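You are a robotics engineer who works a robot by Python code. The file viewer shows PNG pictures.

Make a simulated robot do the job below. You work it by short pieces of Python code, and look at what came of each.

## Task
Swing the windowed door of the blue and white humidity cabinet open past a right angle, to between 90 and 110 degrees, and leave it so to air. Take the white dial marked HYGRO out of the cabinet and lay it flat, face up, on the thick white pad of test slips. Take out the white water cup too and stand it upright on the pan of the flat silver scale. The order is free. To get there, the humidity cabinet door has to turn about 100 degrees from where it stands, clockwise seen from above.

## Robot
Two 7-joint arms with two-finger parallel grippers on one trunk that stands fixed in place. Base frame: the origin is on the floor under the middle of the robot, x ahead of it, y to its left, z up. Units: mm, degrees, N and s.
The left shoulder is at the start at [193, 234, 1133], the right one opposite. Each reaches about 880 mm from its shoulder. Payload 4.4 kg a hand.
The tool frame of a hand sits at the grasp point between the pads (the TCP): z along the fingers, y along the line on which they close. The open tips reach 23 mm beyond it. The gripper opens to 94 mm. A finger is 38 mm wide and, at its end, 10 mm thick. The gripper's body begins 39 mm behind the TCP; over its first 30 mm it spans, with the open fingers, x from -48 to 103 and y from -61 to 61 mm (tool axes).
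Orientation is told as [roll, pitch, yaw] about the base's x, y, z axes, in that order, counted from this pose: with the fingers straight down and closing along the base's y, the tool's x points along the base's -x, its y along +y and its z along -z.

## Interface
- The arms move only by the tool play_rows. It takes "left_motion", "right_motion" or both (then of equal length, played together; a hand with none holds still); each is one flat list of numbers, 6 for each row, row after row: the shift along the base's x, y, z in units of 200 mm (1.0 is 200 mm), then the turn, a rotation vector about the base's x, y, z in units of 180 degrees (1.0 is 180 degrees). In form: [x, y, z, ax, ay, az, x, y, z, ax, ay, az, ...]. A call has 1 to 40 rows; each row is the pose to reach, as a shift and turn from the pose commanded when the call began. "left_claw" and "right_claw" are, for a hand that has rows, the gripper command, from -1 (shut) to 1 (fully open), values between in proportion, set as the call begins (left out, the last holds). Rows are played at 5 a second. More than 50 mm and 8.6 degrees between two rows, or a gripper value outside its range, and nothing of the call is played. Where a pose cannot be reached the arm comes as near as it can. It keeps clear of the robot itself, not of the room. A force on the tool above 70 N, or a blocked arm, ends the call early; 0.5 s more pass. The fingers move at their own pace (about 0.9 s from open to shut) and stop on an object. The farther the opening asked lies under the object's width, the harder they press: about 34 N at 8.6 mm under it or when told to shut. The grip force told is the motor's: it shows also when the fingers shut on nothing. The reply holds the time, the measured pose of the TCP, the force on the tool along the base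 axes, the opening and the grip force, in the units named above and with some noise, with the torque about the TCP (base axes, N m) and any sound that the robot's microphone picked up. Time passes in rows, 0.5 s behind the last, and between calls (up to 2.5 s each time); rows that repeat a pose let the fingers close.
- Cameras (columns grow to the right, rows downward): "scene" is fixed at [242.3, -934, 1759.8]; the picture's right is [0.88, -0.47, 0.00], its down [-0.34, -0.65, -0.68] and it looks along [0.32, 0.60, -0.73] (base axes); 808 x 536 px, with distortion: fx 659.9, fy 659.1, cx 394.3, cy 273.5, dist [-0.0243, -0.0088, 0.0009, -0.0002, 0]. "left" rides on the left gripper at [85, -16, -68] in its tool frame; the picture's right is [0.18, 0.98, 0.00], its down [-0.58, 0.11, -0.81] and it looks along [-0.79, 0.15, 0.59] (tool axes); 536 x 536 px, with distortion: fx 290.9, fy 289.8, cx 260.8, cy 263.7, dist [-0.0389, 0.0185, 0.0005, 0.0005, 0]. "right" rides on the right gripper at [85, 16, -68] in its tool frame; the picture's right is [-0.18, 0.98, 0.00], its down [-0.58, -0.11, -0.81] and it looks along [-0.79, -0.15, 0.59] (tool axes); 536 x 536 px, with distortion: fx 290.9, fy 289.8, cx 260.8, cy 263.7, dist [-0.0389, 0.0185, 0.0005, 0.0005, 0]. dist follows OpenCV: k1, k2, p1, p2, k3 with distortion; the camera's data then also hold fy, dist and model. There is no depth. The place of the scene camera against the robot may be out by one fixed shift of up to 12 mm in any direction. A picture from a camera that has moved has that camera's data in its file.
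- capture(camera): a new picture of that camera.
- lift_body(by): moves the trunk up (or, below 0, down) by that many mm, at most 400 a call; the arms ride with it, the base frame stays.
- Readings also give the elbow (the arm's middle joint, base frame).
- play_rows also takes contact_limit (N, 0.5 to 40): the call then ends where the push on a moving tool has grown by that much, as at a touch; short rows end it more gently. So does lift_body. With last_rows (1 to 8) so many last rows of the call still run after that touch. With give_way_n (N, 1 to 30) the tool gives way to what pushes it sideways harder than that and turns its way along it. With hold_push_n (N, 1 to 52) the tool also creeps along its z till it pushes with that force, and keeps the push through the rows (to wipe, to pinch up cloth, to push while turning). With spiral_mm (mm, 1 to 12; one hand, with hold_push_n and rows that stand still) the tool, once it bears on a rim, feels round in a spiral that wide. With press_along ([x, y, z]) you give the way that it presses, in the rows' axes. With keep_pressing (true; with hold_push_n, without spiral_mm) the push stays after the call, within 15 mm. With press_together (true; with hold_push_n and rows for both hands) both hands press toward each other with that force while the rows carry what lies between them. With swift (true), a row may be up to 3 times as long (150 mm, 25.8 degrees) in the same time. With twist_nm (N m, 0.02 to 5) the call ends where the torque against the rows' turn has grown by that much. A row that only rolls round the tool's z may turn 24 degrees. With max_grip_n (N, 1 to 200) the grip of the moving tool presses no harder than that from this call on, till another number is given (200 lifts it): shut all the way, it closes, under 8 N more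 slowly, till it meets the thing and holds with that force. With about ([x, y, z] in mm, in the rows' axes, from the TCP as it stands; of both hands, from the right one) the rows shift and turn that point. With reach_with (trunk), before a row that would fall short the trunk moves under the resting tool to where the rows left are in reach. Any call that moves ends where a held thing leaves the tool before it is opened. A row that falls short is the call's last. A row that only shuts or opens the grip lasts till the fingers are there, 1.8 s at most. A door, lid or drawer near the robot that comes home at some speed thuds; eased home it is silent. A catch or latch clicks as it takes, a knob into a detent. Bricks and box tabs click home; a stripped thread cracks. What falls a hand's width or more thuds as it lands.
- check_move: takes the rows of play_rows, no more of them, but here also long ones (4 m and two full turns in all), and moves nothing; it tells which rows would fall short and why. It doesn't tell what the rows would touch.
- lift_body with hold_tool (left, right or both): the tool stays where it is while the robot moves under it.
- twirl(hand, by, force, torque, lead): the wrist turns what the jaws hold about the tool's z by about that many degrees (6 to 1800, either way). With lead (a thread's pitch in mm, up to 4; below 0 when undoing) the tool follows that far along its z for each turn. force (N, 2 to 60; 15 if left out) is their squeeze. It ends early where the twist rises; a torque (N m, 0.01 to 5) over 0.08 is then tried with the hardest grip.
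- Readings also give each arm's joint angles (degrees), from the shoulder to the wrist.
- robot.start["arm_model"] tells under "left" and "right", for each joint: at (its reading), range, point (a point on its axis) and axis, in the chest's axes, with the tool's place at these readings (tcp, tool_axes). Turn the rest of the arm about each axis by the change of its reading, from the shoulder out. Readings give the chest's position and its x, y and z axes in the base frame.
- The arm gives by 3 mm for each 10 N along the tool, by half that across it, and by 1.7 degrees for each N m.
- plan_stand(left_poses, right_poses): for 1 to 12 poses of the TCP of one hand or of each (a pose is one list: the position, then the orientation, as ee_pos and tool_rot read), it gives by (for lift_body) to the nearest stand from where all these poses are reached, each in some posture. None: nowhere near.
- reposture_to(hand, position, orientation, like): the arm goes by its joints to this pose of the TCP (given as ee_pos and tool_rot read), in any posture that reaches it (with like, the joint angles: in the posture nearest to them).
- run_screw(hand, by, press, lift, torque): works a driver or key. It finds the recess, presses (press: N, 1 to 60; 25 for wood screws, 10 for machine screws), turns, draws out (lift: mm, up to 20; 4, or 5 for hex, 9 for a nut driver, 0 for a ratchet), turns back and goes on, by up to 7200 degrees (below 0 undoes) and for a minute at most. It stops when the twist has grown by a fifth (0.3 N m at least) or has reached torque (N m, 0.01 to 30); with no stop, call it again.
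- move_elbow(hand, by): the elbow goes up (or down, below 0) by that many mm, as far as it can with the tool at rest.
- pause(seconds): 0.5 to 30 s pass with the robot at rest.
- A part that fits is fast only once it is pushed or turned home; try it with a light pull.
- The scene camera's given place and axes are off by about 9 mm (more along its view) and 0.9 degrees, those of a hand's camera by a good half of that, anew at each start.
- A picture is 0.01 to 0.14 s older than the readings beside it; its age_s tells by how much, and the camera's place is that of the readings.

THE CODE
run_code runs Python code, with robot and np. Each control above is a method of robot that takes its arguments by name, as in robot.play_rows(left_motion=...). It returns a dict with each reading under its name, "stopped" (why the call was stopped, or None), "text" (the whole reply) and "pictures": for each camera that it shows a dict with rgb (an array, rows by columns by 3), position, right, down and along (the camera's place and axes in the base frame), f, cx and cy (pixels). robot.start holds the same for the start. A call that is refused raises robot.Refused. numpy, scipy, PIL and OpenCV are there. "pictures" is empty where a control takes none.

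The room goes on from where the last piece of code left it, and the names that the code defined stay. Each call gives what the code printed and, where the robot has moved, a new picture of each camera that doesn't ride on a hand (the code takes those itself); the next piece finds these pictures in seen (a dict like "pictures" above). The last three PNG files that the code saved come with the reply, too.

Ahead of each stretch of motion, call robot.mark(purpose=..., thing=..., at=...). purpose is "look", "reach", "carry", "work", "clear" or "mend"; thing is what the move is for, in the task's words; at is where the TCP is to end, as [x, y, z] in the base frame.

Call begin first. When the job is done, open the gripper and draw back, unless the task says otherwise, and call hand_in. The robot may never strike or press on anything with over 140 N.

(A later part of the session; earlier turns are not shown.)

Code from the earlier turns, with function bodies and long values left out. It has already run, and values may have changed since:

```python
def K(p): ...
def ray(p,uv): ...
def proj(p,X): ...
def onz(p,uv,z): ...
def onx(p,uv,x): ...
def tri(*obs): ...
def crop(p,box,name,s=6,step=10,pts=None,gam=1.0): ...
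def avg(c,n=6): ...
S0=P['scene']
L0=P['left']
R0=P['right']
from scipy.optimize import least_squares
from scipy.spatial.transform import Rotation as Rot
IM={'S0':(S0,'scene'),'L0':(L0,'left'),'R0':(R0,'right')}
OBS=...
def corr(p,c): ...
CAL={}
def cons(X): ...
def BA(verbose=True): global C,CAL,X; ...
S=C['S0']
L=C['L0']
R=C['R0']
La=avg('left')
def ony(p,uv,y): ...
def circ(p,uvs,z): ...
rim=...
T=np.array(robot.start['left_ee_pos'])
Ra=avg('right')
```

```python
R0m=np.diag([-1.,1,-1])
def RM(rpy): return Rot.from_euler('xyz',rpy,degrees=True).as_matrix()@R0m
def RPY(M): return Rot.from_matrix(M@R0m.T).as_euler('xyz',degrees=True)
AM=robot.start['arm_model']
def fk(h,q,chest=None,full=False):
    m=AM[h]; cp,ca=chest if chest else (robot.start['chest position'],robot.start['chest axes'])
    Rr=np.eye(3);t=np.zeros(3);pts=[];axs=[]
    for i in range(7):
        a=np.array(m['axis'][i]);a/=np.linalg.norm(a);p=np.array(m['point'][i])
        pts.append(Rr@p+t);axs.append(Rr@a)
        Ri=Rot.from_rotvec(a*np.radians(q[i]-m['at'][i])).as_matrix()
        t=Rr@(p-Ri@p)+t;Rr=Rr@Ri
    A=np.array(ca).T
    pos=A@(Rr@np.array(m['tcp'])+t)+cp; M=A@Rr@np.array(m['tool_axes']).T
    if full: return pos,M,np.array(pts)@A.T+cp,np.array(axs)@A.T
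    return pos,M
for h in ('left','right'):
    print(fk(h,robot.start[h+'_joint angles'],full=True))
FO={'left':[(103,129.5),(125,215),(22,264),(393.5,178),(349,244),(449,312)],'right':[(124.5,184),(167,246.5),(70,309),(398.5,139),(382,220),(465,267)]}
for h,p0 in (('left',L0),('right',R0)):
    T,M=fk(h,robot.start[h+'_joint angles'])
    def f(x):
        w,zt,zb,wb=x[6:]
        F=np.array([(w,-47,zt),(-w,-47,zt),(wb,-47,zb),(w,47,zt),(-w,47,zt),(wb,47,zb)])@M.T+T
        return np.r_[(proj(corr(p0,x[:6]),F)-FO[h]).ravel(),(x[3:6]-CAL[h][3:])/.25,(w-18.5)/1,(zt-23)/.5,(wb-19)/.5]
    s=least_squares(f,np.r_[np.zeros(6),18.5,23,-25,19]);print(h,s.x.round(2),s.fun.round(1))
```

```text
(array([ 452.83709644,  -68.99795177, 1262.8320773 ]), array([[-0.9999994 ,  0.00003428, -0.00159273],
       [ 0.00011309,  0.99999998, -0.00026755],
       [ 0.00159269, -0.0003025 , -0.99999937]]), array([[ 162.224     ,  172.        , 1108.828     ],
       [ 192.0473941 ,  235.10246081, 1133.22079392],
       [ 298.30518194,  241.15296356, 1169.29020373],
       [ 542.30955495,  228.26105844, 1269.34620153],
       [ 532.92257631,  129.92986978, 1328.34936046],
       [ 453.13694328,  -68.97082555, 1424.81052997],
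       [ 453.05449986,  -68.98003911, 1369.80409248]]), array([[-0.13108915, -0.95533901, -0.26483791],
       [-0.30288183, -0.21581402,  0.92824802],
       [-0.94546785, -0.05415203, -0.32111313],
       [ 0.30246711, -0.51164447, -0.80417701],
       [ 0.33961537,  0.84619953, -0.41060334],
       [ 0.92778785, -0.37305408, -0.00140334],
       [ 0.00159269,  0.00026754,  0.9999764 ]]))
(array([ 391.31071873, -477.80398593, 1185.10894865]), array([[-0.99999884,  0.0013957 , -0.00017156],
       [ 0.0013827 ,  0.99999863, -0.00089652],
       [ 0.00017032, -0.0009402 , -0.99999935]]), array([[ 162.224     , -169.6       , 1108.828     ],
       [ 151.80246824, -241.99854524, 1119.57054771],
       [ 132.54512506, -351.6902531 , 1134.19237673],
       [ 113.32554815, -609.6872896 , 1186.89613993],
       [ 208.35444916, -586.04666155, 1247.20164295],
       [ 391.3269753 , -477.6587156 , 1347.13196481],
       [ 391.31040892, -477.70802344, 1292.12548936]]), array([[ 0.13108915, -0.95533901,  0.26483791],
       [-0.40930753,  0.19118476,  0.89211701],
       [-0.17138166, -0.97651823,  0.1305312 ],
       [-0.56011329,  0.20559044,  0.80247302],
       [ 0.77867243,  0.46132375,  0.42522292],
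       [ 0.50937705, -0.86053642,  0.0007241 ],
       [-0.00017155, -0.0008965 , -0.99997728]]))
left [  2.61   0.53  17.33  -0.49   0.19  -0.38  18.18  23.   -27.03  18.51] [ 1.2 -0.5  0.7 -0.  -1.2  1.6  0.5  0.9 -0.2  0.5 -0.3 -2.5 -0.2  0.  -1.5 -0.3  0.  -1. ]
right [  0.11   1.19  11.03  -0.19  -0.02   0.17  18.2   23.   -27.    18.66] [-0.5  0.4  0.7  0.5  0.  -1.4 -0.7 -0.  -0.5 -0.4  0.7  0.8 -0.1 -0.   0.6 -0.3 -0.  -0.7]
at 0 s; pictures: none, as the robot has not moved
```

```python
KNOWN=[]
for h,k in (('left','L0'),('right','R0')):
    T,M=fk(h,robot.start[h+'_joint angles']);T=(T+np.array(robot.start[h+'_ee_pos']))/2
    w,zt,zb,wb=18.2,23,-27,18.6
    F=np.array([(w,-47,zt),(-w,-47,zt),(wb,-47,zb),(w,47,zt),(-w,47,zt),(wb,47,zb)])@M.T+T
    KNOWN+=[(k,np.array(uv),Fi,2.0) for uv,Fi in zip(FO[h],F)]
    KNOWN.append(('S0',np.array((250.5,92.5) if h=='left' else (336.3,346)),T+[0,-55.5,-21.5],1.0))
import inspect
def BA(verbose=True):
    global CAL,X,C
    names=list(OBS); cams=['scene','left','right']; ims=list(IM)
    x0=np.concatenate([np.zeros(18+6*len(ims))]+[tri(*[(IM[i][0],uv) for i,uv in OBS[n].items()])[0] for n in names])
    o=18+6*len(ims)
    def un(x):
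        cal={c:x[6*i:6*i+6] for i,c in enumerate(cams)}
        C={k:corr(IM[k][0],cal[IM[k][1]]+(x[18+6*j:24+6*j] if IM[k][1]!='scene' else 0)) for j,k in enumerate(ims)}
        return cal,C,{n:x[o+3*i:o+3+3*i] for i,n in enumerate(names)}
    def f(x):
        cal,C,X=un(x); r=[]
        for k in ims:
            ns=[n for n in names if k in OBS[n]]
            if ns: r+=list(((proj(C[k],[X[n] for n in ns])-np.array([OBS[n][k] for n in ns]))/0.5).ravel())
        for i,uv,Xk,s in KNOWN: r+=list((proj(C[i],Xk)[0]-uv)/s)
        r+=list(cal['scene']/[8,8,15,.55,.55,.55])
        for c in cams[1:]: r+=list(cal[c]/[3,3,9,.3,.3,.3])
        r+=list(x[18:o]/np.tile([.5,.5,.5,.07,.07,.07],len(ims)))
        return np.array(r+cons(X))
    s=least_squares(f,x0,loss='soft_l1',f_scale=2,x_scale='jac')
    CAL,C,X=un(s.x)
    cov=np.linalg.pinv(s.jac.T@s.jac); sd=np.sqrt(np.diag(cov))
    for i,c in enumerate(cams): print(c,CAL[c].round(2),sd[6*i:6*i+6].round(2))
    if verbose:
      for j,n in enumerate(names): print(n,X[n].round(1),sd[o+3*j:o+3+3*j].round(1),{i:round(float(np.linalg.norm(proj(C[i],X[n])[0]-uv)),1) for i,uv in OBS[n].items()})
    print([(i,(proj(C[i],Xk)[0]-uv).round(1).tolist()) for i,uv,Xk,s in KNOWN])
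BA()
S=C['S0'];L=C['L0'];R=C['R0']
print('dial',tri((S,(404.5,179)),(L,(225.7,204.3))))
print('cap',tri((S,(289.5,117.5)),(L,(346.5,176.5))))
print('hbar top',tri((S,(396,175)),(L,(124.5,208))))
print('hbar bot',tri((S,(396,210)),(L,(140,169))))
print('table corner',tri((S,(221.5,124.5)),(L,(533.5,95))))
print('stamp',tri((S,(380.5,302)),(R,(392,166))))
print(np.linalg.norm(X['pad1']-X['pad2']),np.linalg.norm(X['pad3']-X['pad2']))
```

```text
scene [ 6.5  11.14 -5.43 -0.34  0.34  0.5 ] [2.69 3.33 3.88 0.21 0.17 0.16]
left [ 1.65  2.13 17.17 -0.17  0.11 -0.03] [0.68 0.62 0.62 0.18 0.22 0.15]
right [-0.54  1.91 12.04 -0.08  0.22  0.13] [0.65 0.62 0.64 0.18 0.18 0.15]
dTL [ 681.4  -15.5 1132.4] [2.  1.4 1.3] {'S0': 0.2, 'L0': 0.0}
dTR [ 681.6 -206.  1132.3] [1.7 1.1 1.2] {'S0': 0.3, 'L0': 0.5}
dBL [681.5 -15.6 911.2] [2.  1.6 2.5] {'S0': 0.6, 'L0': 0.2}
dBR [ 681.4 -207.1  911.3] [1.8 1.3 2.5] {'S0': 0.1, 'L0': 1.1}
bTL [ 692.4  -16.  1132.5] [2.1 1.4 1.4] {'S0': 0.5, 'L0': 0.3}
hT [ 678.9 -196.8 1069.6] [1.6 1.1 1.5] {'S0': 0.1, 'L0': 0.2}
hB [ 679.  -196.3  978.2] [1.7 1.2 2. ] {'S0': 0.1, 'L0': 0.3}
lid1 [ 636.4 -191.   908.2] [1.7 1.3 2.2] {'S0': 0.4, 'L0': 0.4, 'R0': 0.4}
lid2 [ 636.6 -298.2  908.4] [1.7 1.4 2.2] {'S0': 0.2, 'L0': 0.2}
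spot1 [ 597.7 -263.2  903.5] [1.5 1.3 2. ] {'S0': 0.1, 'L0': 0.1}
spot2 [ 601.3 -241.4  903.5] [1.5 1.2 2. ] {'S0': 0.5, 'L0': 0.2, 'R0': 0.5}
spot3 [ 609.7 -223.4  903.3] [1.5 1.2 2. ] {'S0': 0.0, 'L0': 0.4, 'R0': 0.3}
blue1 [ 560.6 -196.   913.4] [1.4 1.1 2. ] {'L0': 0.4, 'R0': 0.4}
pad1 [ 509.4 -452.2  910.7] [1.2 1.  2.1] {'S0': 0.4, 'R0': 0.2}
pad2 [ 600.2 -505.   910.7] [1.6 1.3 2.1] {'S0': 0.1, 'R0': 0.1}
pad3 [ 563.4 -568.7  910.7] [1.5 1.4 2.1] {'S0': 0.2, 'R0': 0.2}
pad4 [ 472.  -516.   910.7] [1.1 1.1 2.1] {'S0': 0.3, 'R0': 0.2}
disp1 [ 552.6 -648.7  919. ] [1.4 1.8 2. ] {'S0': 0.2, 'R0': 0.3}
disp2 [ 576.5 -649.3  919.2] [1.6 1.8 2. ] {'S0': 0.4, 'R0': 0.6}
plate1 [ 716.7 -392.3  931.3] [2.1 1.3 2.4] {'S0': 0.1, 'R0': 0.1}
plate2 [ 716.9 -507.1  931.3] [2.2 1.4 2.4] {'S0': 0.2, 'R0': 0.3}
bolt [ 845.6 -495.5  930.9] [2.9 1.7 2.9] {'S0': 0.2, 'R0': 0.3}
[('L0', [1.1, 0.7]), ('L0', [0.9, 1.1]), ('L0', [-0.8, 1.3]), ('L0', [-0.3, 0.1]), ('L0', [-0.3, 0.3]), ('L0', [0.1, -4.7]), ('S0', [-0.6, -0.6]), ('R0', [-0.7, 0.3]), ('R0', [0.3, 0.5]), ('R0', [0.0, -1.4]), ('R0', [-0.9, 0.4]), ('R0', [-1.0, -0.1]), ('R0', [0.7, 0.8]), ('S0', [-0.2, -0.1])]
dial (array([737.2, -75.5, 937.6]), [1.3, 1.3])
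cap (array([ 562.6,   50.6, 1058.2]), [0.9, 0.9])
hbar top (array([ 651.1, -196.5, 1064.2]), [0.9, 0.9])
hbar bot (array([ 650.9, -196.9,  987.3]), [0.9, 0.9])
table corner (array([491.2, 324.3, 901.2]), [1.1, 1.1])
stamp (array([ 538.5, -353.6,  966.8]), [0.7, 0.7])
104.99809154864542 73.5269820787632
at 0 s; pictures: none, as the robot has not moved
```

```python
from scipy.spatial.transform import Slerp
from scipy.interpolate import PchipInterpolator
CMD={'left':[np.array([452.7,-68.6,1263.3]),RM([0,0,0])],'right':[np.array([391.8,-478.2,1184.7]),RM([0,0,0])]}
LAST=robot.start
def rows_of(h,poses):
    p0,M0=CMD[h];out=[]
    for p,M in poses: out+=list((np.array(p)-p0)/200)+list(Rot.from_matrix(M@M0.T).as_rotvec()/np.pi)
    return [float(v) for v in out]
def path(h,wps,v=35,w=7,nmin=2,ease=True,start=None,n=None):
    p0,M0=start if start else CMD[h]
    Ps=[p0]+[np.array(p,float) for p,M in wps];Ms=[M0]+[M for p,M in wps]
    d=[max(np.linalg.norm(Ps[i+1]-Ps[i])/v,np.degrees(Rot.from_matrix(Ms[i+1]@Ms[i].T).magnitude())/w,1e-3) for i in range(len(wps))]
    t=np.r_[0,np.cumsum(d)]
    if n is None: n=max(nmin,int(np.ceil(t[-1]*(1.25 if ease else 1))))
    u=np.arange(1,n+1)/n
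    if ease:
        a=.2;u=np.where(u<a,u*u/(2*a),np.where(u>1-a,1-a-(1-u)**2/(2*a),u-a/2))/(1-a)
    s=np.clip(u*t[-1],0,t[-1])
    pp=PchipInterpolator(t,np.array(Ps))(s);mm=Slerp(t,Rot.from_matrix(Ms))(s).as_matrix()
    return list(zip(pp,mm))
def claw(w): return float(w/47-1)
def show(r,hs):
    print('t',r['t'],'stopped',r['stopped'])
    for h in hs: print(h,*[f"{k}={r[h+'_'+k]}" for k in ('ee_pos','tool_rot','force','ft_torque','grip_width','finger_force','joint angles','elbow')],'\n cmd',CMD[h][0].round(1),RPY(CMD[h][1]).round(1))
    print([l for l in r['text'].split('\n') if not l.startswith(('left_','right_','t:')) or 'mean' in l])
def play(h,poses,width=None,**kw):
    global LAST
    a={h+'_motion':rows_of(h,poses)}
    if width is not None: a[h+'_claw']=claw(width)
    r=robot.play_rows(**a,**kw);LAST=r
    if r['stopped'] is None: CMD[h]=[np.array(poses[-1][0],float),poses[-1][1]]
    else: CMD[h]=[np.array(r[h+'_ee_pos']),RM(r[h+'_tool_rot'])]
    show(r,[h]);return r
def check(h,poses):
    r=robot.check_move(**{h+'_motion':rows_of(h,poses)});print(r['text']);return r
def Rz(a): return Rot.from_euler('z',a,degrees=True).as_matrix()
H=np.array([687,-17,0.]);G=np.array([647,-196.6,1066.]);MG=RM([0,-30,0])
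def arc(a,H=None):
    H=globals()['H'] if H is None else H
    return H+Rz(-a)@(G-H),Rz(-a)@MG
pre=G-65*MG[:,2]
check('left',path('left',[(pre,MG),(G,MG)],v=45)+[arc(a) for a in range(6,97,6)]+[(arc(96)[0]+[0,60,120],arc(96)[1])])
def MU(tilt,yaw): return Rz(yaw)@RM([0,-tilt,0])@Rz(180)   # camera on top
def MD(tilt,yaw): return Rz(yaw)@RM([0,-tilt,0])
for nm,M in (('up70',MU(70,0)),('up50',MU(50,0)),('dn35',MD(35,0))):
    print(nm,RPY(M).round())
    print(robot.plan_stand(right_poses=[[755,-163,965]+list(RPY(M)),[600,-163,1000]+list(RPY(M)),[735,-76,950]+list(RPY(M))])['text'])
```

```text
left hand would fall short: row 24, 25, 26 (row 24: joint 7 at its end (1 is at the shoulder); short by 5.0 mm and 2.0 degrees; another posture of the arm reaches the last pose; with reach_with the robot looks for a place from which the rows are in reach)
up70 [   0.   70. -180.]
by: 0.0
up50 [  0.  50. 180.]
by: 0.0
dn35 [  0. -35.   0.]
by: 0.0
at 0 s; pictures: scene
```

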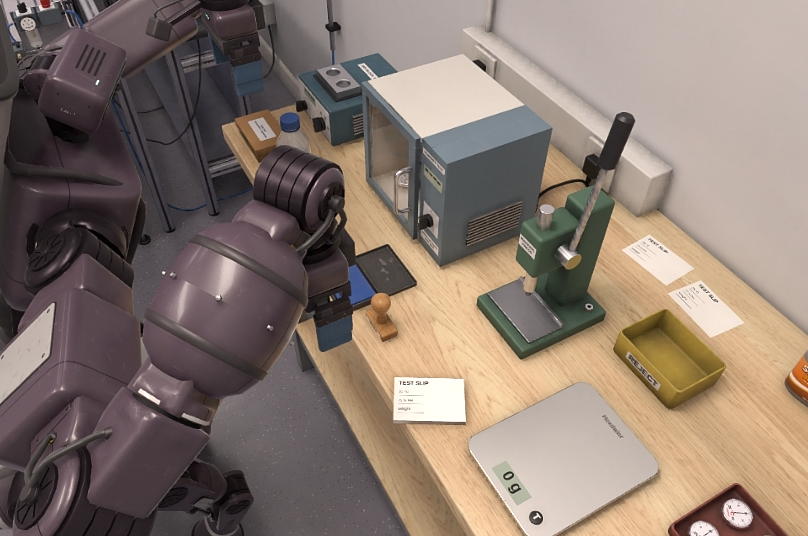

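```python
def ik(h,p,M,q0,chest=None,reg=0.02):
    rg=np.array(AM[h]['range']);q0=np.clip(np.array(q0,float),rg[:,0]+.01,rg[:,1]-.01)
    def f(q):
        a,B=fk(h,q,chest);return np.r_[a-p,np.degrees(Rot.from_matrix(B@M.T).as_rotvec())*3,reg*(q-q0)]
    s=least_squares(f,q0,bounds=(rg[:,0],rg[:,1]));return s.x,np.linalg.norm(s.fun[:6])
for nm,MG in [('d15',MD(15,0)),('d22',MD(22,0)),('d30',MD(30,0)),('d40',MD(40,0)),('d50',MD(50,0)),('u35',Rz(1)@MU(35,0)),('u35b',Rz(-1)@MU(35,0))]:
    pre=G-65*MG[:,2];ps=path('left',[(pre,MG),(G,MG)],v=45,w=20);print(nm,len(ps))
    ps+=[arc(a) for a in range(6,97,6)]
    check('left',ps)
    q=robot.start['left_joint angles']
    for i,(p,M) in enumerate(ps):
        q,e=ik('left',p,M,q)
        if i in (len(ps)-17,len(ps)-1): print('   ',q.round(),round(e,1),fk('left',q,full=True)[2][3].round())
```

```text
d15 9
left hand would fall short: row 25 (row 25: joint 6, 7 at its end (1 is at the shoulder); short by 10.0 mm and 3.0 degrees; another posture of the arm reaches the last pose; with reach_with the robot looks for a place from which the rows are in reach)
    [125.  18. -69.  77. -99.  96. -95.] 0.0 [ 554.  144. 1179.]
    [  88.   38.  -29.  128.  -88.  115. -172.] 12.0 [ 533.  347. 1005.]
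d22 9
left hand would fall short: row 25 (row 25: joint 7 at its end (1 is at the shoulder); short by 16.0 mm and 5.0 degrees; another posture of the arm reaches the last pose; with reach_with the robot looks for a place from which the rows are in reach)
    [ 126.   18.  -72.   80. -104.   94.  -92.] 0.0 [ 554.  148. 1186.]
    [  84.   35.  -24.  129.  -90.  115. -172.] 16.8 [523. 339. 973.]
d30 9
left hand would fall short: row 24, 25 (row 24: joint 7 at its end (1 is at the shoulder); short by 5.0 mm and 2.0 degrees; another posture of the arm reaches the last pose; with reach_with the robot looks for a place from which the rows are in reach)
    [ 127.   19.  -75.   84. -110.   93.  -88.] 0.0 [ 553.  150. 1194.]
    [  81.   37.  -22.  131.  -90.  107. -172.] 22.7 [514. 359. 968.]
d40 9
left hand would fall short: row 24, 25 (row 24: joint 7 at its end (1 is at the shoulder); short by 9.0 mm and 3.0 degrees; another posture of the arm reaches the last pose; with reach_with the robot looks for a place from which the rows are in reach)
    [ 129.   20.  -79.   89. -118.   92.  -83.] 0.0 [ 551.  150. 1205.]
    [  80.   45.  -24.  134.  -90.   92. -172.] 29.9 [500. 403. 980.]
d50 9
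every row is in reach
    [ 131.   20.  -83.   92. -126.   91.  -77.] 0.0 [ 548.  147. 1215.]
    [  87.   63.  -40.  138.  -90.   60. -172.] 36.0 [ 474.  482. 1069.]
u35 13
left hand would fall short: row 6, 7, 8, 9, 10, 11, 12, 13, 14 (row 6: joint 6, 7 at its end (1 is at the shoulder); short by 5.0 mm and 3.0 degrees; another posture of the arm reaches the last pose; with reach_with the robot looks for a place from which the rows are in reach)
    [ 170.    5. -147.   85. -164.  -19. -159.] 87.3 [ 401.   38. 1381.]
    [ 170.  -14. -147.  144. -164.   96. -172.] 247.5 [ 355.  -57. 1310.]
u35b 13
every row is in reach
    [ 127.   20.  -76.   87. -115.   92.   94.] 0.0 [ 553.  152. 1196.]
    [103.  68. -57. 131. -74.  63. -10.] 0.0 [ 483.  475. 1149.]
at 0 s; pictures: scene
```

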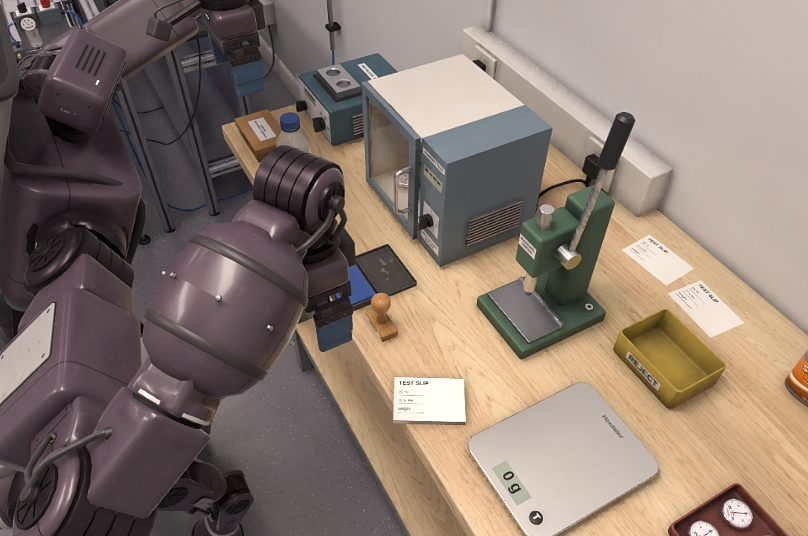

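```python
MG=MU(35,0);pre=G-60*MG[:,2]
Mmid=Slerp([0,1],Rot.from_matrix([CMD['left'][1],Rz(-1)@MG]))(0.5).as_matrix()
ps=path('left',[((CMD['left'][0]+pre)/2+[0,-15,5],Mmid),(pre,MG)],w=8.3)
print(len(ps));check('left',ps)
robot.mark(purpose='reach',thing='handle of the humidity cabinet door',at=[float(v) for v in G])
r=play('left',ps,width=44)
def snap(c,k):
    p=avg(c,4);IM[k]=(p,c);C[k]=corr(p,CAL[c])
    if c!='scene':
        A=np.stack([p['right'],p['down'],p['along']],1);p0={'left':L0,'right':R0}[c];A0=np.stack([p0['right'],p0['down'],p0['along']],1)
        M=A@A0.T@R0m;T0={'left':[452.7,-68.6,1263.3],'right':[391.8,-478.2,1184.7]}[c]
        print('tcp by camera',(p['position']+A@A0.T@(T0-p0['position'])).round(1),RPY(M).round(2))
    return p
L1=snap('left','L1');S1=snap('scene','S1')
crop(L1,(0,0,536,400),'a.png',s=3,step=20,pts=proj(C['L1'],[X['hT'],X['hB'],X['dTR'],X['dTL'],X['dBR'],[651,-196.6,1064],[651,-196.6,987],X['lid1'],X['lid2'],X['spot2'],X['blue1']]))
```

```text
28
left hand would fall short: row 28 (row 28: joint 7 at its end (1 is at the shoulder); short by 1.0 mm and 101.0 degrees; another posture of the arm reaches the last pose; with reach_with the robot looks for a place from which the rows are in reach)
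t 6.0 stopped None
left ee_pos=[613.3, -199.2, 1113.3] tool_rot=[0.3, 34.8, -179.9] force=[0.2, 0.0, 0.2] ft_torque=[-0.02, 0.04, 0.03] grip_width=44.3 finger_force=0.1 joint angles=[141.8, 22.1, -85.4, 90.0, -99.6, 85.4, 99.6] elbow=[521.9, 145.1, 1286.0] 
 cmd [ 612.6 -196.6 1115.1] [   0.   35. -180.]
["left joints allow a turn about the tool's z of: [270.0, -70.0]", 'trunk travel left (down, up): [-125.0, 263.0]', 'chest position: [144.5, 1.2, 1117.6]', 'chest axes: [[0.896, 0.0, -0.444], [0.0, 1.0, 0.0], [0.444, 0.0, 0.896]]']
tcp by camera [ 613.8 -197.2 1112.5] [   0.25   34.83 -179.91]
at 6 s; pictures: scene, a.png
```

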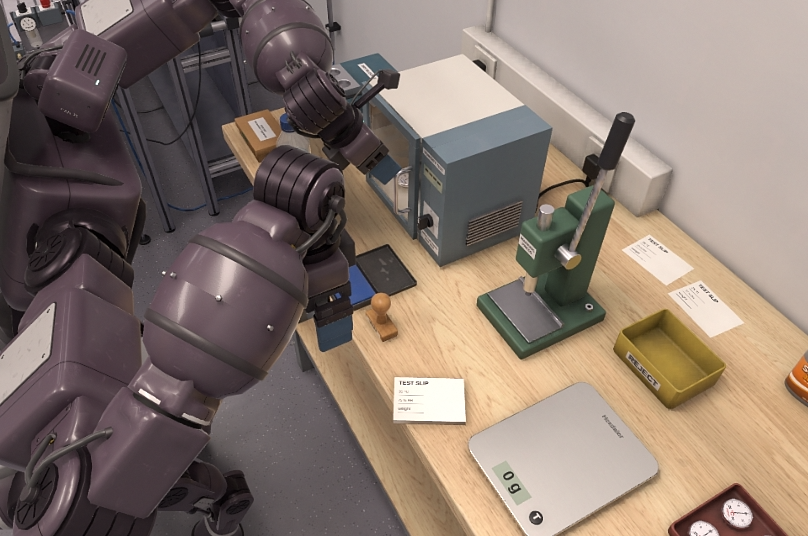

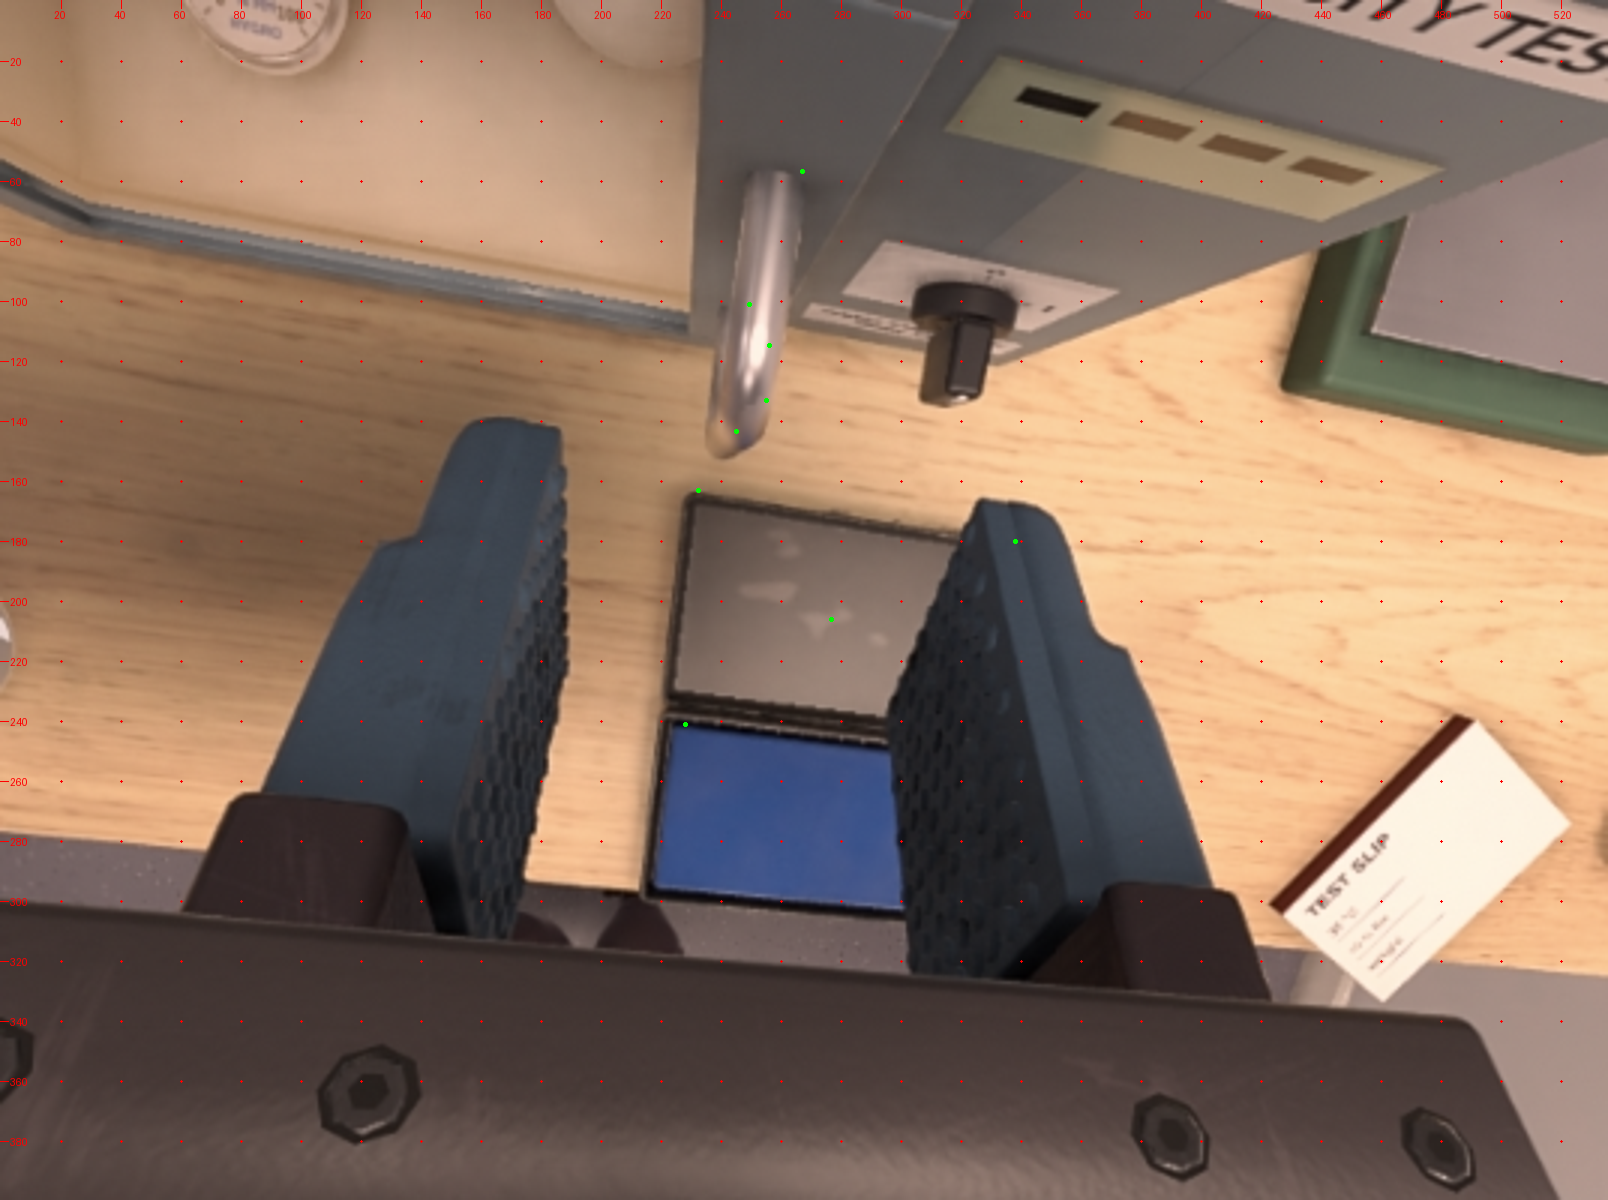

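```python
for n,uv in {'lid1':(228.3,163.5),'spot1':(292,212.7),'spot2':(273,207),'spot3':(255.5,196.3),'blue1':(224,241.3),'pad1':(426.8,303.5),'pad2':(491.5,239.5),'pad3':(523,274.3),'pad4':(460.7,333.5)}.items(): OBS[n]['L1']=uv
OBS['lcd1']={'S0':(423.7,163),'L1':(332,18)}
OBS['lcd2']={'S0':(441.3,193),'L1':(439.5,73.3)}
OBS['lcd3']={'S0':(423.3,173),'L1':(314,43)}
OBS['plate1']['L1']=(456.5,110.3)
BA()
S=C['S0'];L=C['L0'];R=C['R0']
print('hbar top',tri((S,(396,175)),(L,(124.5,208))))
print('hbar bot',tri((S,(396,210)),(L,(140,169))))
for uv in [(249,58),(267,59),(238,130),(256,132),(246,145)]: print(onz(C['L1'],uv,1070).round(1))
print('cap',tri((S,(289.5,117.5)),(L,(346.5,176.5))))
print(fk('left',r['left_joint angles'],(r['chest position'],r['chest axes']))[0])
```

```text
scene [ 7.7  12.6  -4.26 -0.27  0.22  0.42] [2.3  3.1  2.84 0.19 0.13 0.14]
left [ 1.64  2.16 16.13 -0.09  0.42  0.1 ] [0.67 0.6  0.68 0.11 0.11 0.12]
right [-0.81  2.13 12.13  0.07  0.39  0.08] [0.62 0.6  0.64 0.14 0.14 0.15]
dTL [ 680.4  -13.9 1131.9] [1.3 0.8 1. ] {'S0': 0.4, 'L0': 0.3}
dTR [ 680.7 -204.5 1131.7] [1.  0.8 1. ] {'S0': 0.1, 'L0': 0.5}
dBL [680.5 -13.8 910.2] [1.2 0.9 1.9] {'S0': 0.5, 'L0': 0.5}
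dBR [ 680.6 -205.3  910.3] [1.  0.9 1.9] {'S0': 0.0, 'L0': 0.7}
bTL [ 691.3  -14.7 1132. ] [1.4 0.9 1.1] {'S0': 0.3, 'L0': 0.1}
hT [ 678.3 -195.1 1068.6] [1.  0.8 1.2] {'S0': 0.2, 'L0': 0.3}
hB [ 678.4 -194.5  976.9] [1.  0.8 1.6] {'S0': 0.1, 'L0': 0.4}
lid1 [ 636.3 -189.   906.5] [0.8 0.7 1.6] {'S0': 0.6, 'L0': 0.5, 'R0': 0.3, 'L1': 0.5}
lid2 [ 636.3 -296.2  906.6] [1.  0.9 1.6] {'S0': 0.2, 'L0': 0.2}
spot1 [ 597.3 -261.4  902. ] [0.7 0.7 1.5] {'S0': 0.2, 'L0': 0.0, 'L1': 0.1}
spot2 [ 600.7 -239.9  902. ] [0.7 0.7 1.5] {'S0': 0.4, 'L0': 0.1, 'R0': 0.6, 'L1': 0.4}
spot3 [ 609.1 -221.1  901.8] [0.7 0.7 1.5] {'S0': 0.2, 'L0': 0.3, 'R0': 0.6, 'L1': 0.6}
blue1 [ 560.1 -194.   911.9] [0.6 0.6 1.5] {'L0': 0.5, 'R0': 0.4, 'L1': 0.2}
pad1 [ 509.8 -451.   909. ] [0.8 0.9 1.2] {'S0': 0.6, 'R0': 0.6, 'L1': 0.6}
pad2 [ 600.2 -503.8  909.3] [1.  1.  1.2] {'S0': 0.2, 'R0': 0.2, 'L1': 0.0}
pad3 [ 563.1 -567.9  909.7] [1.  1.1 1.2] {'S0': 0.0, 'R0': 0.3, 'L1': 0.3}
pad4 [ 471.9 -515.4  909.7] [0.8 0.9 1.2] {'S0': 0.3, 'R0': 0.3, 'L1': 0.3}
disp1 [ 552.5 -647.8  918.2] [1.2 1.3 1.5] {'S0': 0.2, 'R0': 0.3}
disp2 [ 576.5 -648.3  918.4] [1.3 1.4 1.5] {'S0': 0.4, 'R0': 0.6}
plate1 [ 716.2 -390.6  929.9] [1.  1.  1.3] {'S0': 0.1, 'R0': 0.3, 'L1': 0.1}
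plate2 [ 716.8 -505.6  929.9] [1.4 1.1 1.4] {'S0': 0.2, 'R0': 0.3}
bolt [ 845.4 -493.6  929.6] [2.2 1.4 2.3] {'S0': 0.3, 'R0': 0.3}
lcd1 [ 689.8 -216.2 1088.3] [0.9 0.8 1.4] {'S0': 0.5, 'L1': 0.1}
lcd2 [ 689.3 -273.8 1067.9] [0.8 0.9 1.2] {'S0': 0.6, 'L1': 0.1}
lcd3 [ 689.4 -216.2 1067.7] [0.9 0.7 1.4] {'S0': 0.7, 'L1': 0.1}
[('L0', [0.8, 1.4]), ('L0', [0.3, 1.7]), ('L0', [-0.1, 1.8]), ('L0', [-1.6, 0.6]), ('L0', [-1.3, 0.5]), ('L0', [-1.0, -5.2]), ('S0', [0.2, -1.1]), ('R0', [-1.0, 0.2]), ('R0', [-0.1, 0.7]), ('R0', [-0.5, -1.5]), ('R0', [-1.0, 0.8]), ('R0', [-1.2, 0.3]), ('R0', [1.0, 0.7]), ('S0', [-0.0, -0.6])]
hbar top (array([ 650.5, -195. , 1063.2]), [0.8, 0.8])
hbar bot (array([ 650.3, -195.1,  986.1]), [0.8, 0.8])
[ 678.5 -190.8 1070. ]
[ 679.5 -197.9 1070. ]
[ 651.6 -190.  1070. ]
[ 652.  -197.6 1070. ]
[ 646.2 -194.1 1070. ]
cap (array([ 561.5,   52.1, 1057.7]), [0.5, 0.5])
[ 613.18936144 -197.52866063 1113.58658925]
at 6 s; pictures: none, as the robot has not moved
```

```python
G=np.array([644.5,-193.6,1066.]);H=np.array([684,-14.5,0.])
robot.mark(purpose='reach',thing='handle of the humidity cabinet door',at=[float(v) for v in G])
r=play('left',path('left',[(G,MG)],v=14),width=34)
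if r['stopped'] is None and np.linalg.norm(r['left_force'])<4:
    r=play('left',[(G,MG)],width=0,max_grip_n=30)
L2=snap('left','L2');S2=snap('scene','S2')
crop(L2,(0,0,536,400),'a.png',s=2,step=20)
crop(S2,(320,60,480,260),'b.png',s=5)
```

```text
t 7.5 stopped None
left ee_pos=[646.6, -194.1, 1066.1] tool_rot=[-0.1, 34.9, 179.9] force=[0.2, 0.5, 0.5] ft_torque=[0.02, -0.01, 0.01] grip_width=34.2 finger_force=0.1 joint angles=[137.5, 21.2, -88.5, 87.5, -103.9, 81.7, 98.3] elbow=[537.4, 147.4, 1259.9] 
 cmd [ 644.5 -193.6 1066. ] [  0.  35. 180.]
["left joints allow a turn about the tool's z of: [270.0, -90.0]", 'trunk travel left (down, up): [-125.0, 263.0]', 'chest position: [144.4, 1.2, 1117.6]', 'chest axes: [[0.8961, 0.0, -0.4438], [0.0, 1.0, 0.0], [0.4438, 0.0, 0.8961]]']
t 8.9 stopped None
left ee_pos=[646.0, -197.8, 1066.3] tool_rot=[-0.1, 34.9, 179.8] force=[-0.1, -7.2, -0.4] ft_torque=[0.03, -0.01, 0.01] grip_width=8.1 finger_force=28.4 joint angles=[137.4, 21.2, -88.4, 87.5, -104.0, 81.5, 98.2] elbow=[536.7, 144.4, 1257.2] 
 cmd [ 644.5 -193.6 1066. ] [  0.  35. 180.]
['left_mean force: [-0.03, -2.57, 0.1]', 'right_mean force: [-0.07, 0.3, 0.14]', "left joints allow a turn about the tool's z of: [270.0, -90.0]", 'trunk travel left (down, up): [-125.0, 263.0]', 'chest position: [145.9, -1.7, 1116.6]', 'chest axes: [[0.8961, 0.0003, -0.4439], [0.0, 1.0, 0.0007], [0.4439, -0.0006, 0.8961]]']
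tcp by camera [ 645.4 -195.  1067. ] [  0.22  35.14 179.77]
at 9 s; pictures: scene, a.png, b.png
```

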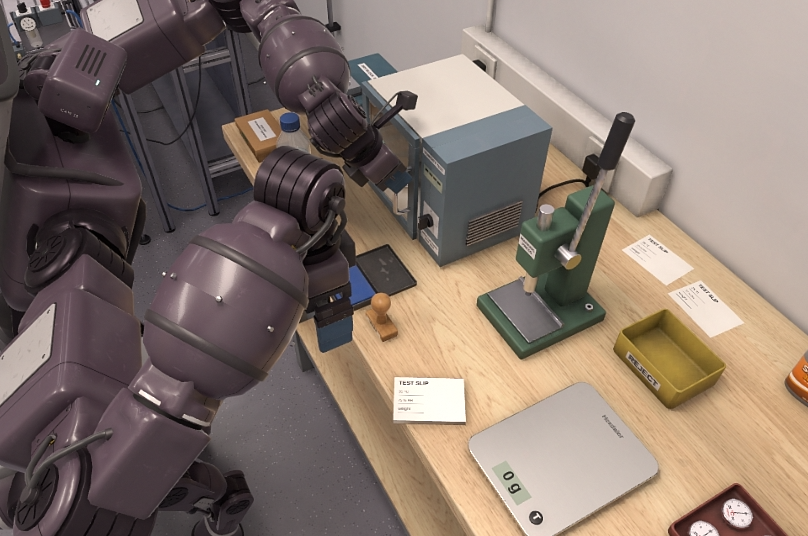

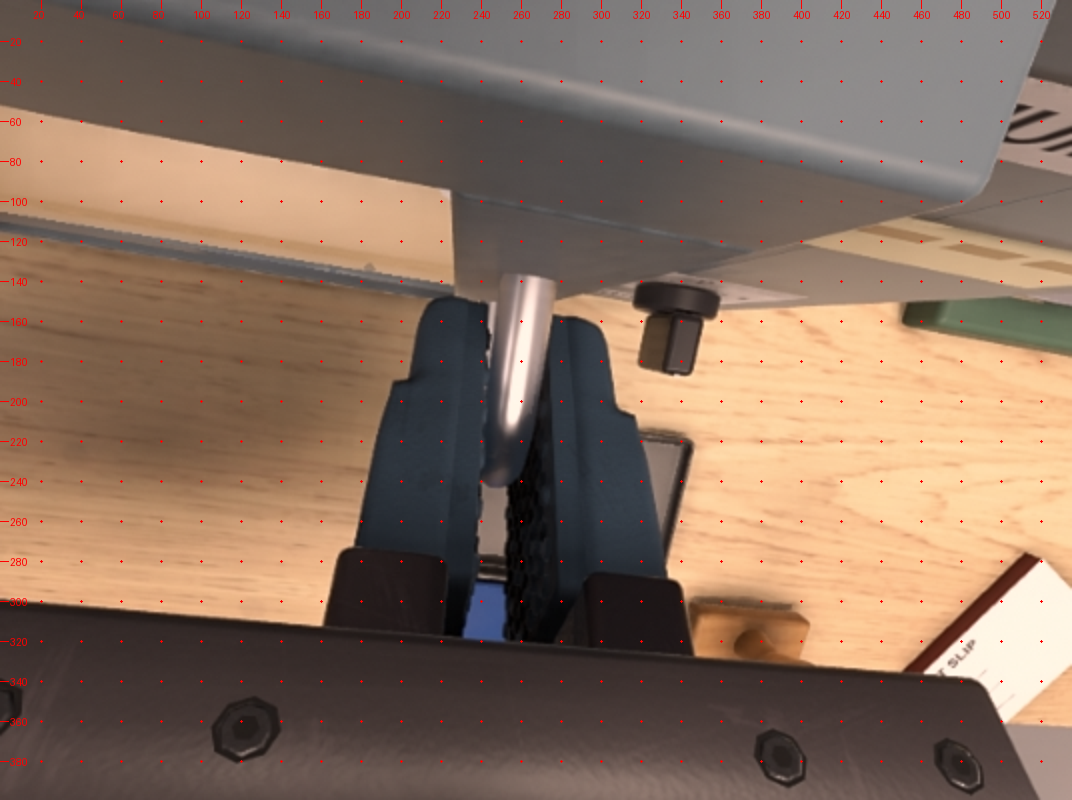

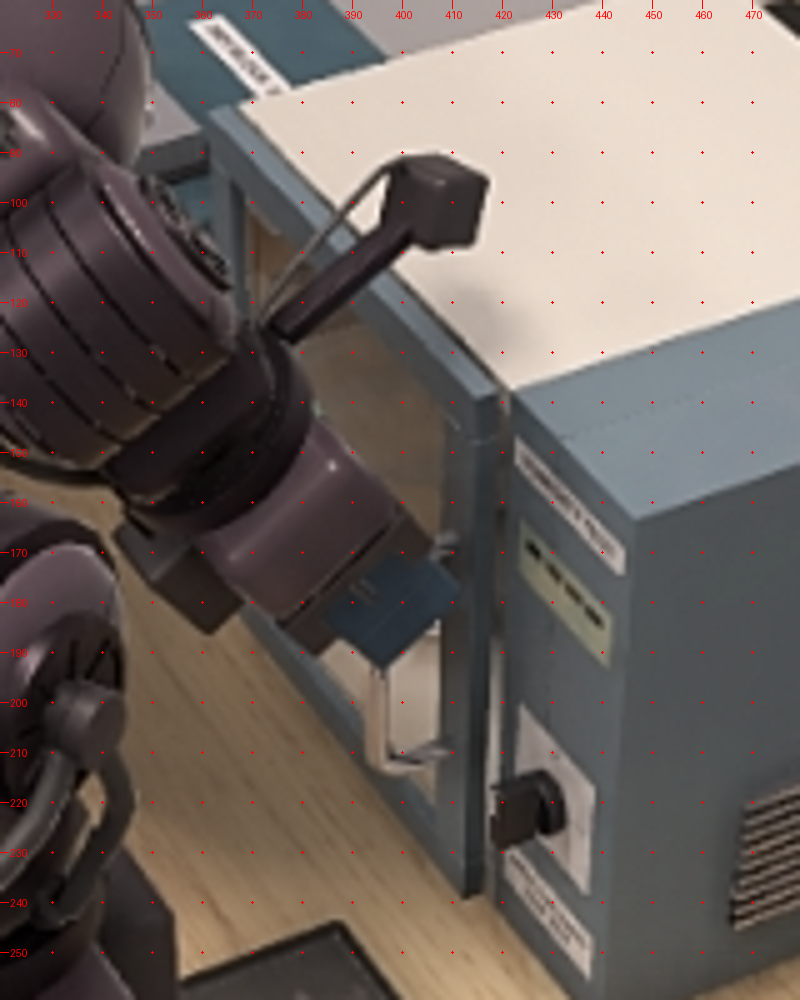

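```python
G=np.array([644.5,-194.5,1066.]);H=np.array([684,-15,0.])
robot.mark(purpose='work',thing='humidity cabinet door',at=[float(v) for v in arc(96)[0]])
r=play('left',[arc(a) for a in (0.7,2,4,7,11,15,19,23,26.5,29,30)])
def radial(r):
    u=CMD['left'][0]-H;u[2]=0;u/=np.linalg.norm(u);F=np.array(r['left_force']);print('radial out',F@u,'tangential',F@np.array([u[1],-u[0],0]))
radial(r)
L3=snap('left','L3');S3=snap('scene','S3')
crop(L3,(0,0,536,400),'a.png',s=2,step=20)
crop(S3,(300,60,480,260),'b.png',s=5)
```

```text
t 11.4 stopped None
left ee_pos=[557.8, -154.2, 1067.1] tool_rot=[-0.1, 35.1, 149.2] force=[-4.9, -7.5, 2.0] ft_torque=[0.05, -0.03, -0.33] grip_width=8.1 finger_force=28.5 joint angles=[135.7, 33.6, -85.3, 113.4, -108.3, 70.8, 85.9] elbow=[545.2, 227.5, 1268.0] 
 cmd [ 560.  -150.7 1066. ] [  0.  35. 150.]
["left joints allow a turn about the tool's z of: [260.0, -110.0]", 'trunk travel left (down, up): [-125.0, 263.0]', 'chest position: [144.6, -0.8, 1118.4]', 'chest axes: [[0.8976, 0.0003, -0.4409], [0.0, 1.0, 0.0007], [0.4409, -0.0006, 0.8976]]']
radial out 8.84223385250225 tangential -1.4404514909094357
tcp by camera [ 557.5 -153.6 1067.5] [  0.13  35.31 149.34]
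at 11 s; pictures: scene, a.png, b.png
```

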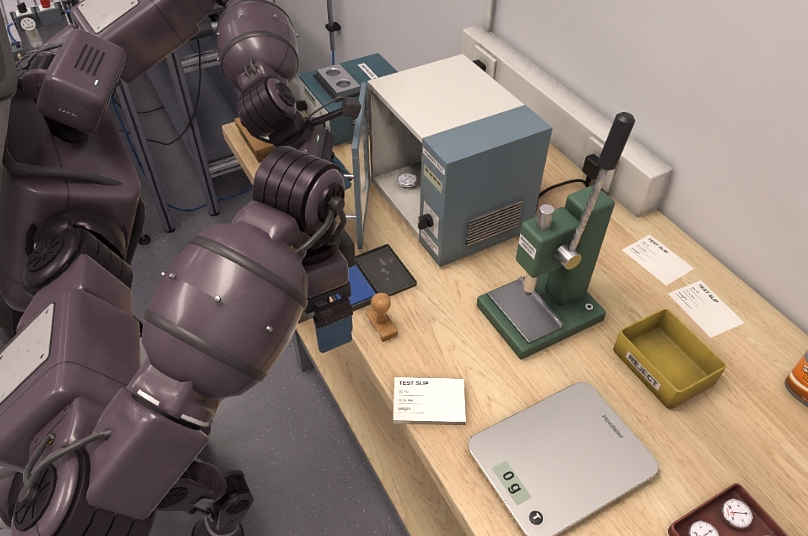

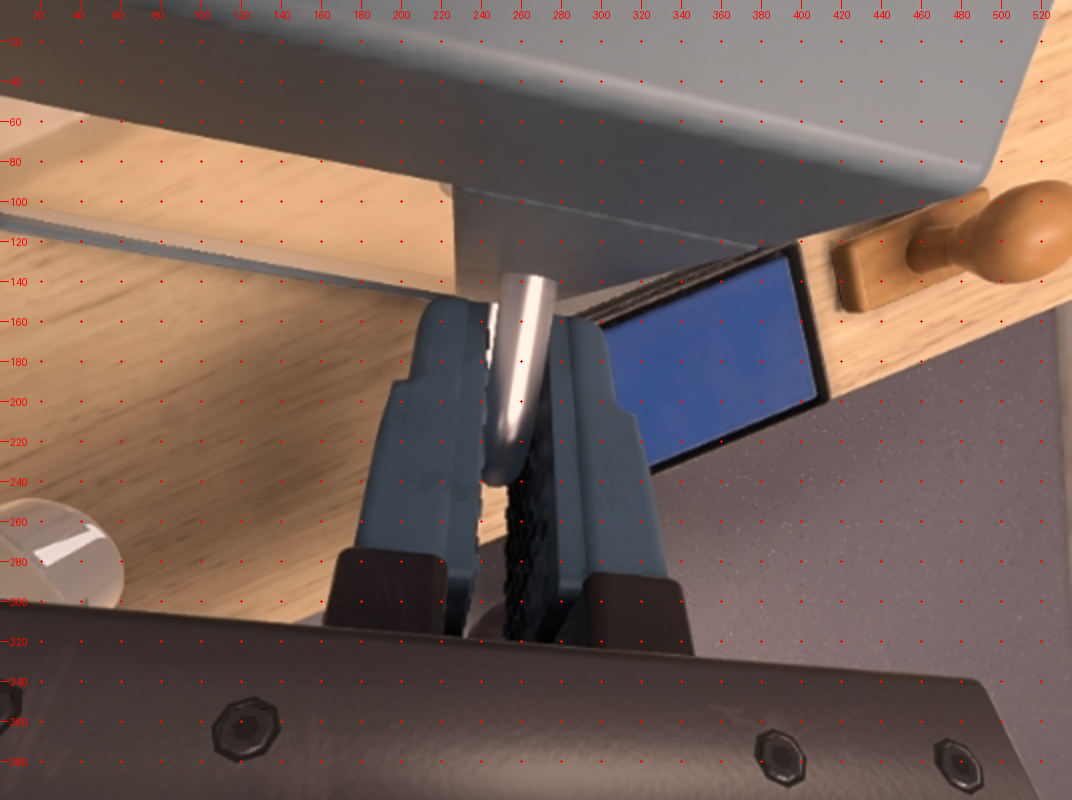

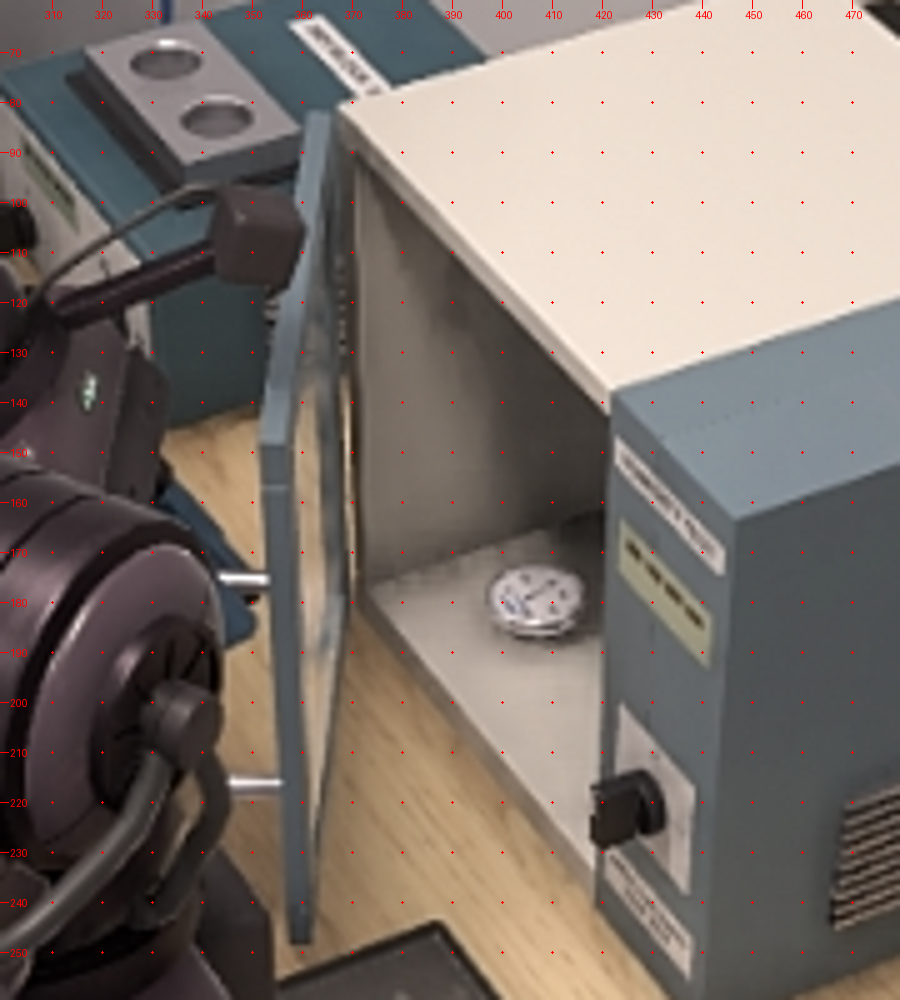

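```python
H=np.array([678,-14,0.])
angs=[32,35,39,43.5,48,52.5,57,61.5,66,70.5,75,79.5,84,88,91.5,94.5,96.5,97.6,98]
ps=[arc(a) for a in angs];print(ps[0][0],ps[-1][0])
c=check('left',ps)
if 'every row' in c['text']:
    robot.mark(purpose='work',thing='humidity cabinet door',at=[float(v) for v in ps[-1][0]])
    r=play('left',ps);radial(r)
    L4=snap('left','L4');S4=snap('scene','S4')
    crop(L4,(0,0,536,400),'a.png',s=2,step=20)
    crop(S4,(200,20,480,260),'b.png',s=4)
```

```text
[ 553.93996158 -149.320386   1066.        ] [ 503.91891247   44.29472503 1066.        ]
every row is in reach
t 15.5 stopped None
left ee_pos=[503.1, 42.7, 1067.7] tool_rot=[0.0, 35.0, 81.6] force=[-4.7, 0.4, -0.4] ft_torque=[-0.04, -0.02, -0.08] grip_width=8.1 finger_force=28.5 joint angles=[119.4, 72.8, -76.4, 133.1, -66.9, 51.1, -15.2] elbow=[465.4, 479.7, 1220.3] 
 cmd [ 503.9   44.3 1066. ] [ 0. 35. 82.]
["left joints allow a turn about the tool's z of: [160.0, -230.0]", 'trunk travel left (down, up): [-125.0, 263.0]', 'chest position: [144.9, -0.6, 1116.5]', 'chest axes: [[0.8961, -0.0001, -0.4438], [0.0, 1.0, -0.0002], [0.4438, 0.0002, 0.8961]]']
radial out 4.583767132858218 tangential -1.1131391969240712
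tcp by camera [ 502.5   45.2 1067.3] [ 0.18 35.12 81.69]
at 16 s; pictures: scene, a.png, b.png
```

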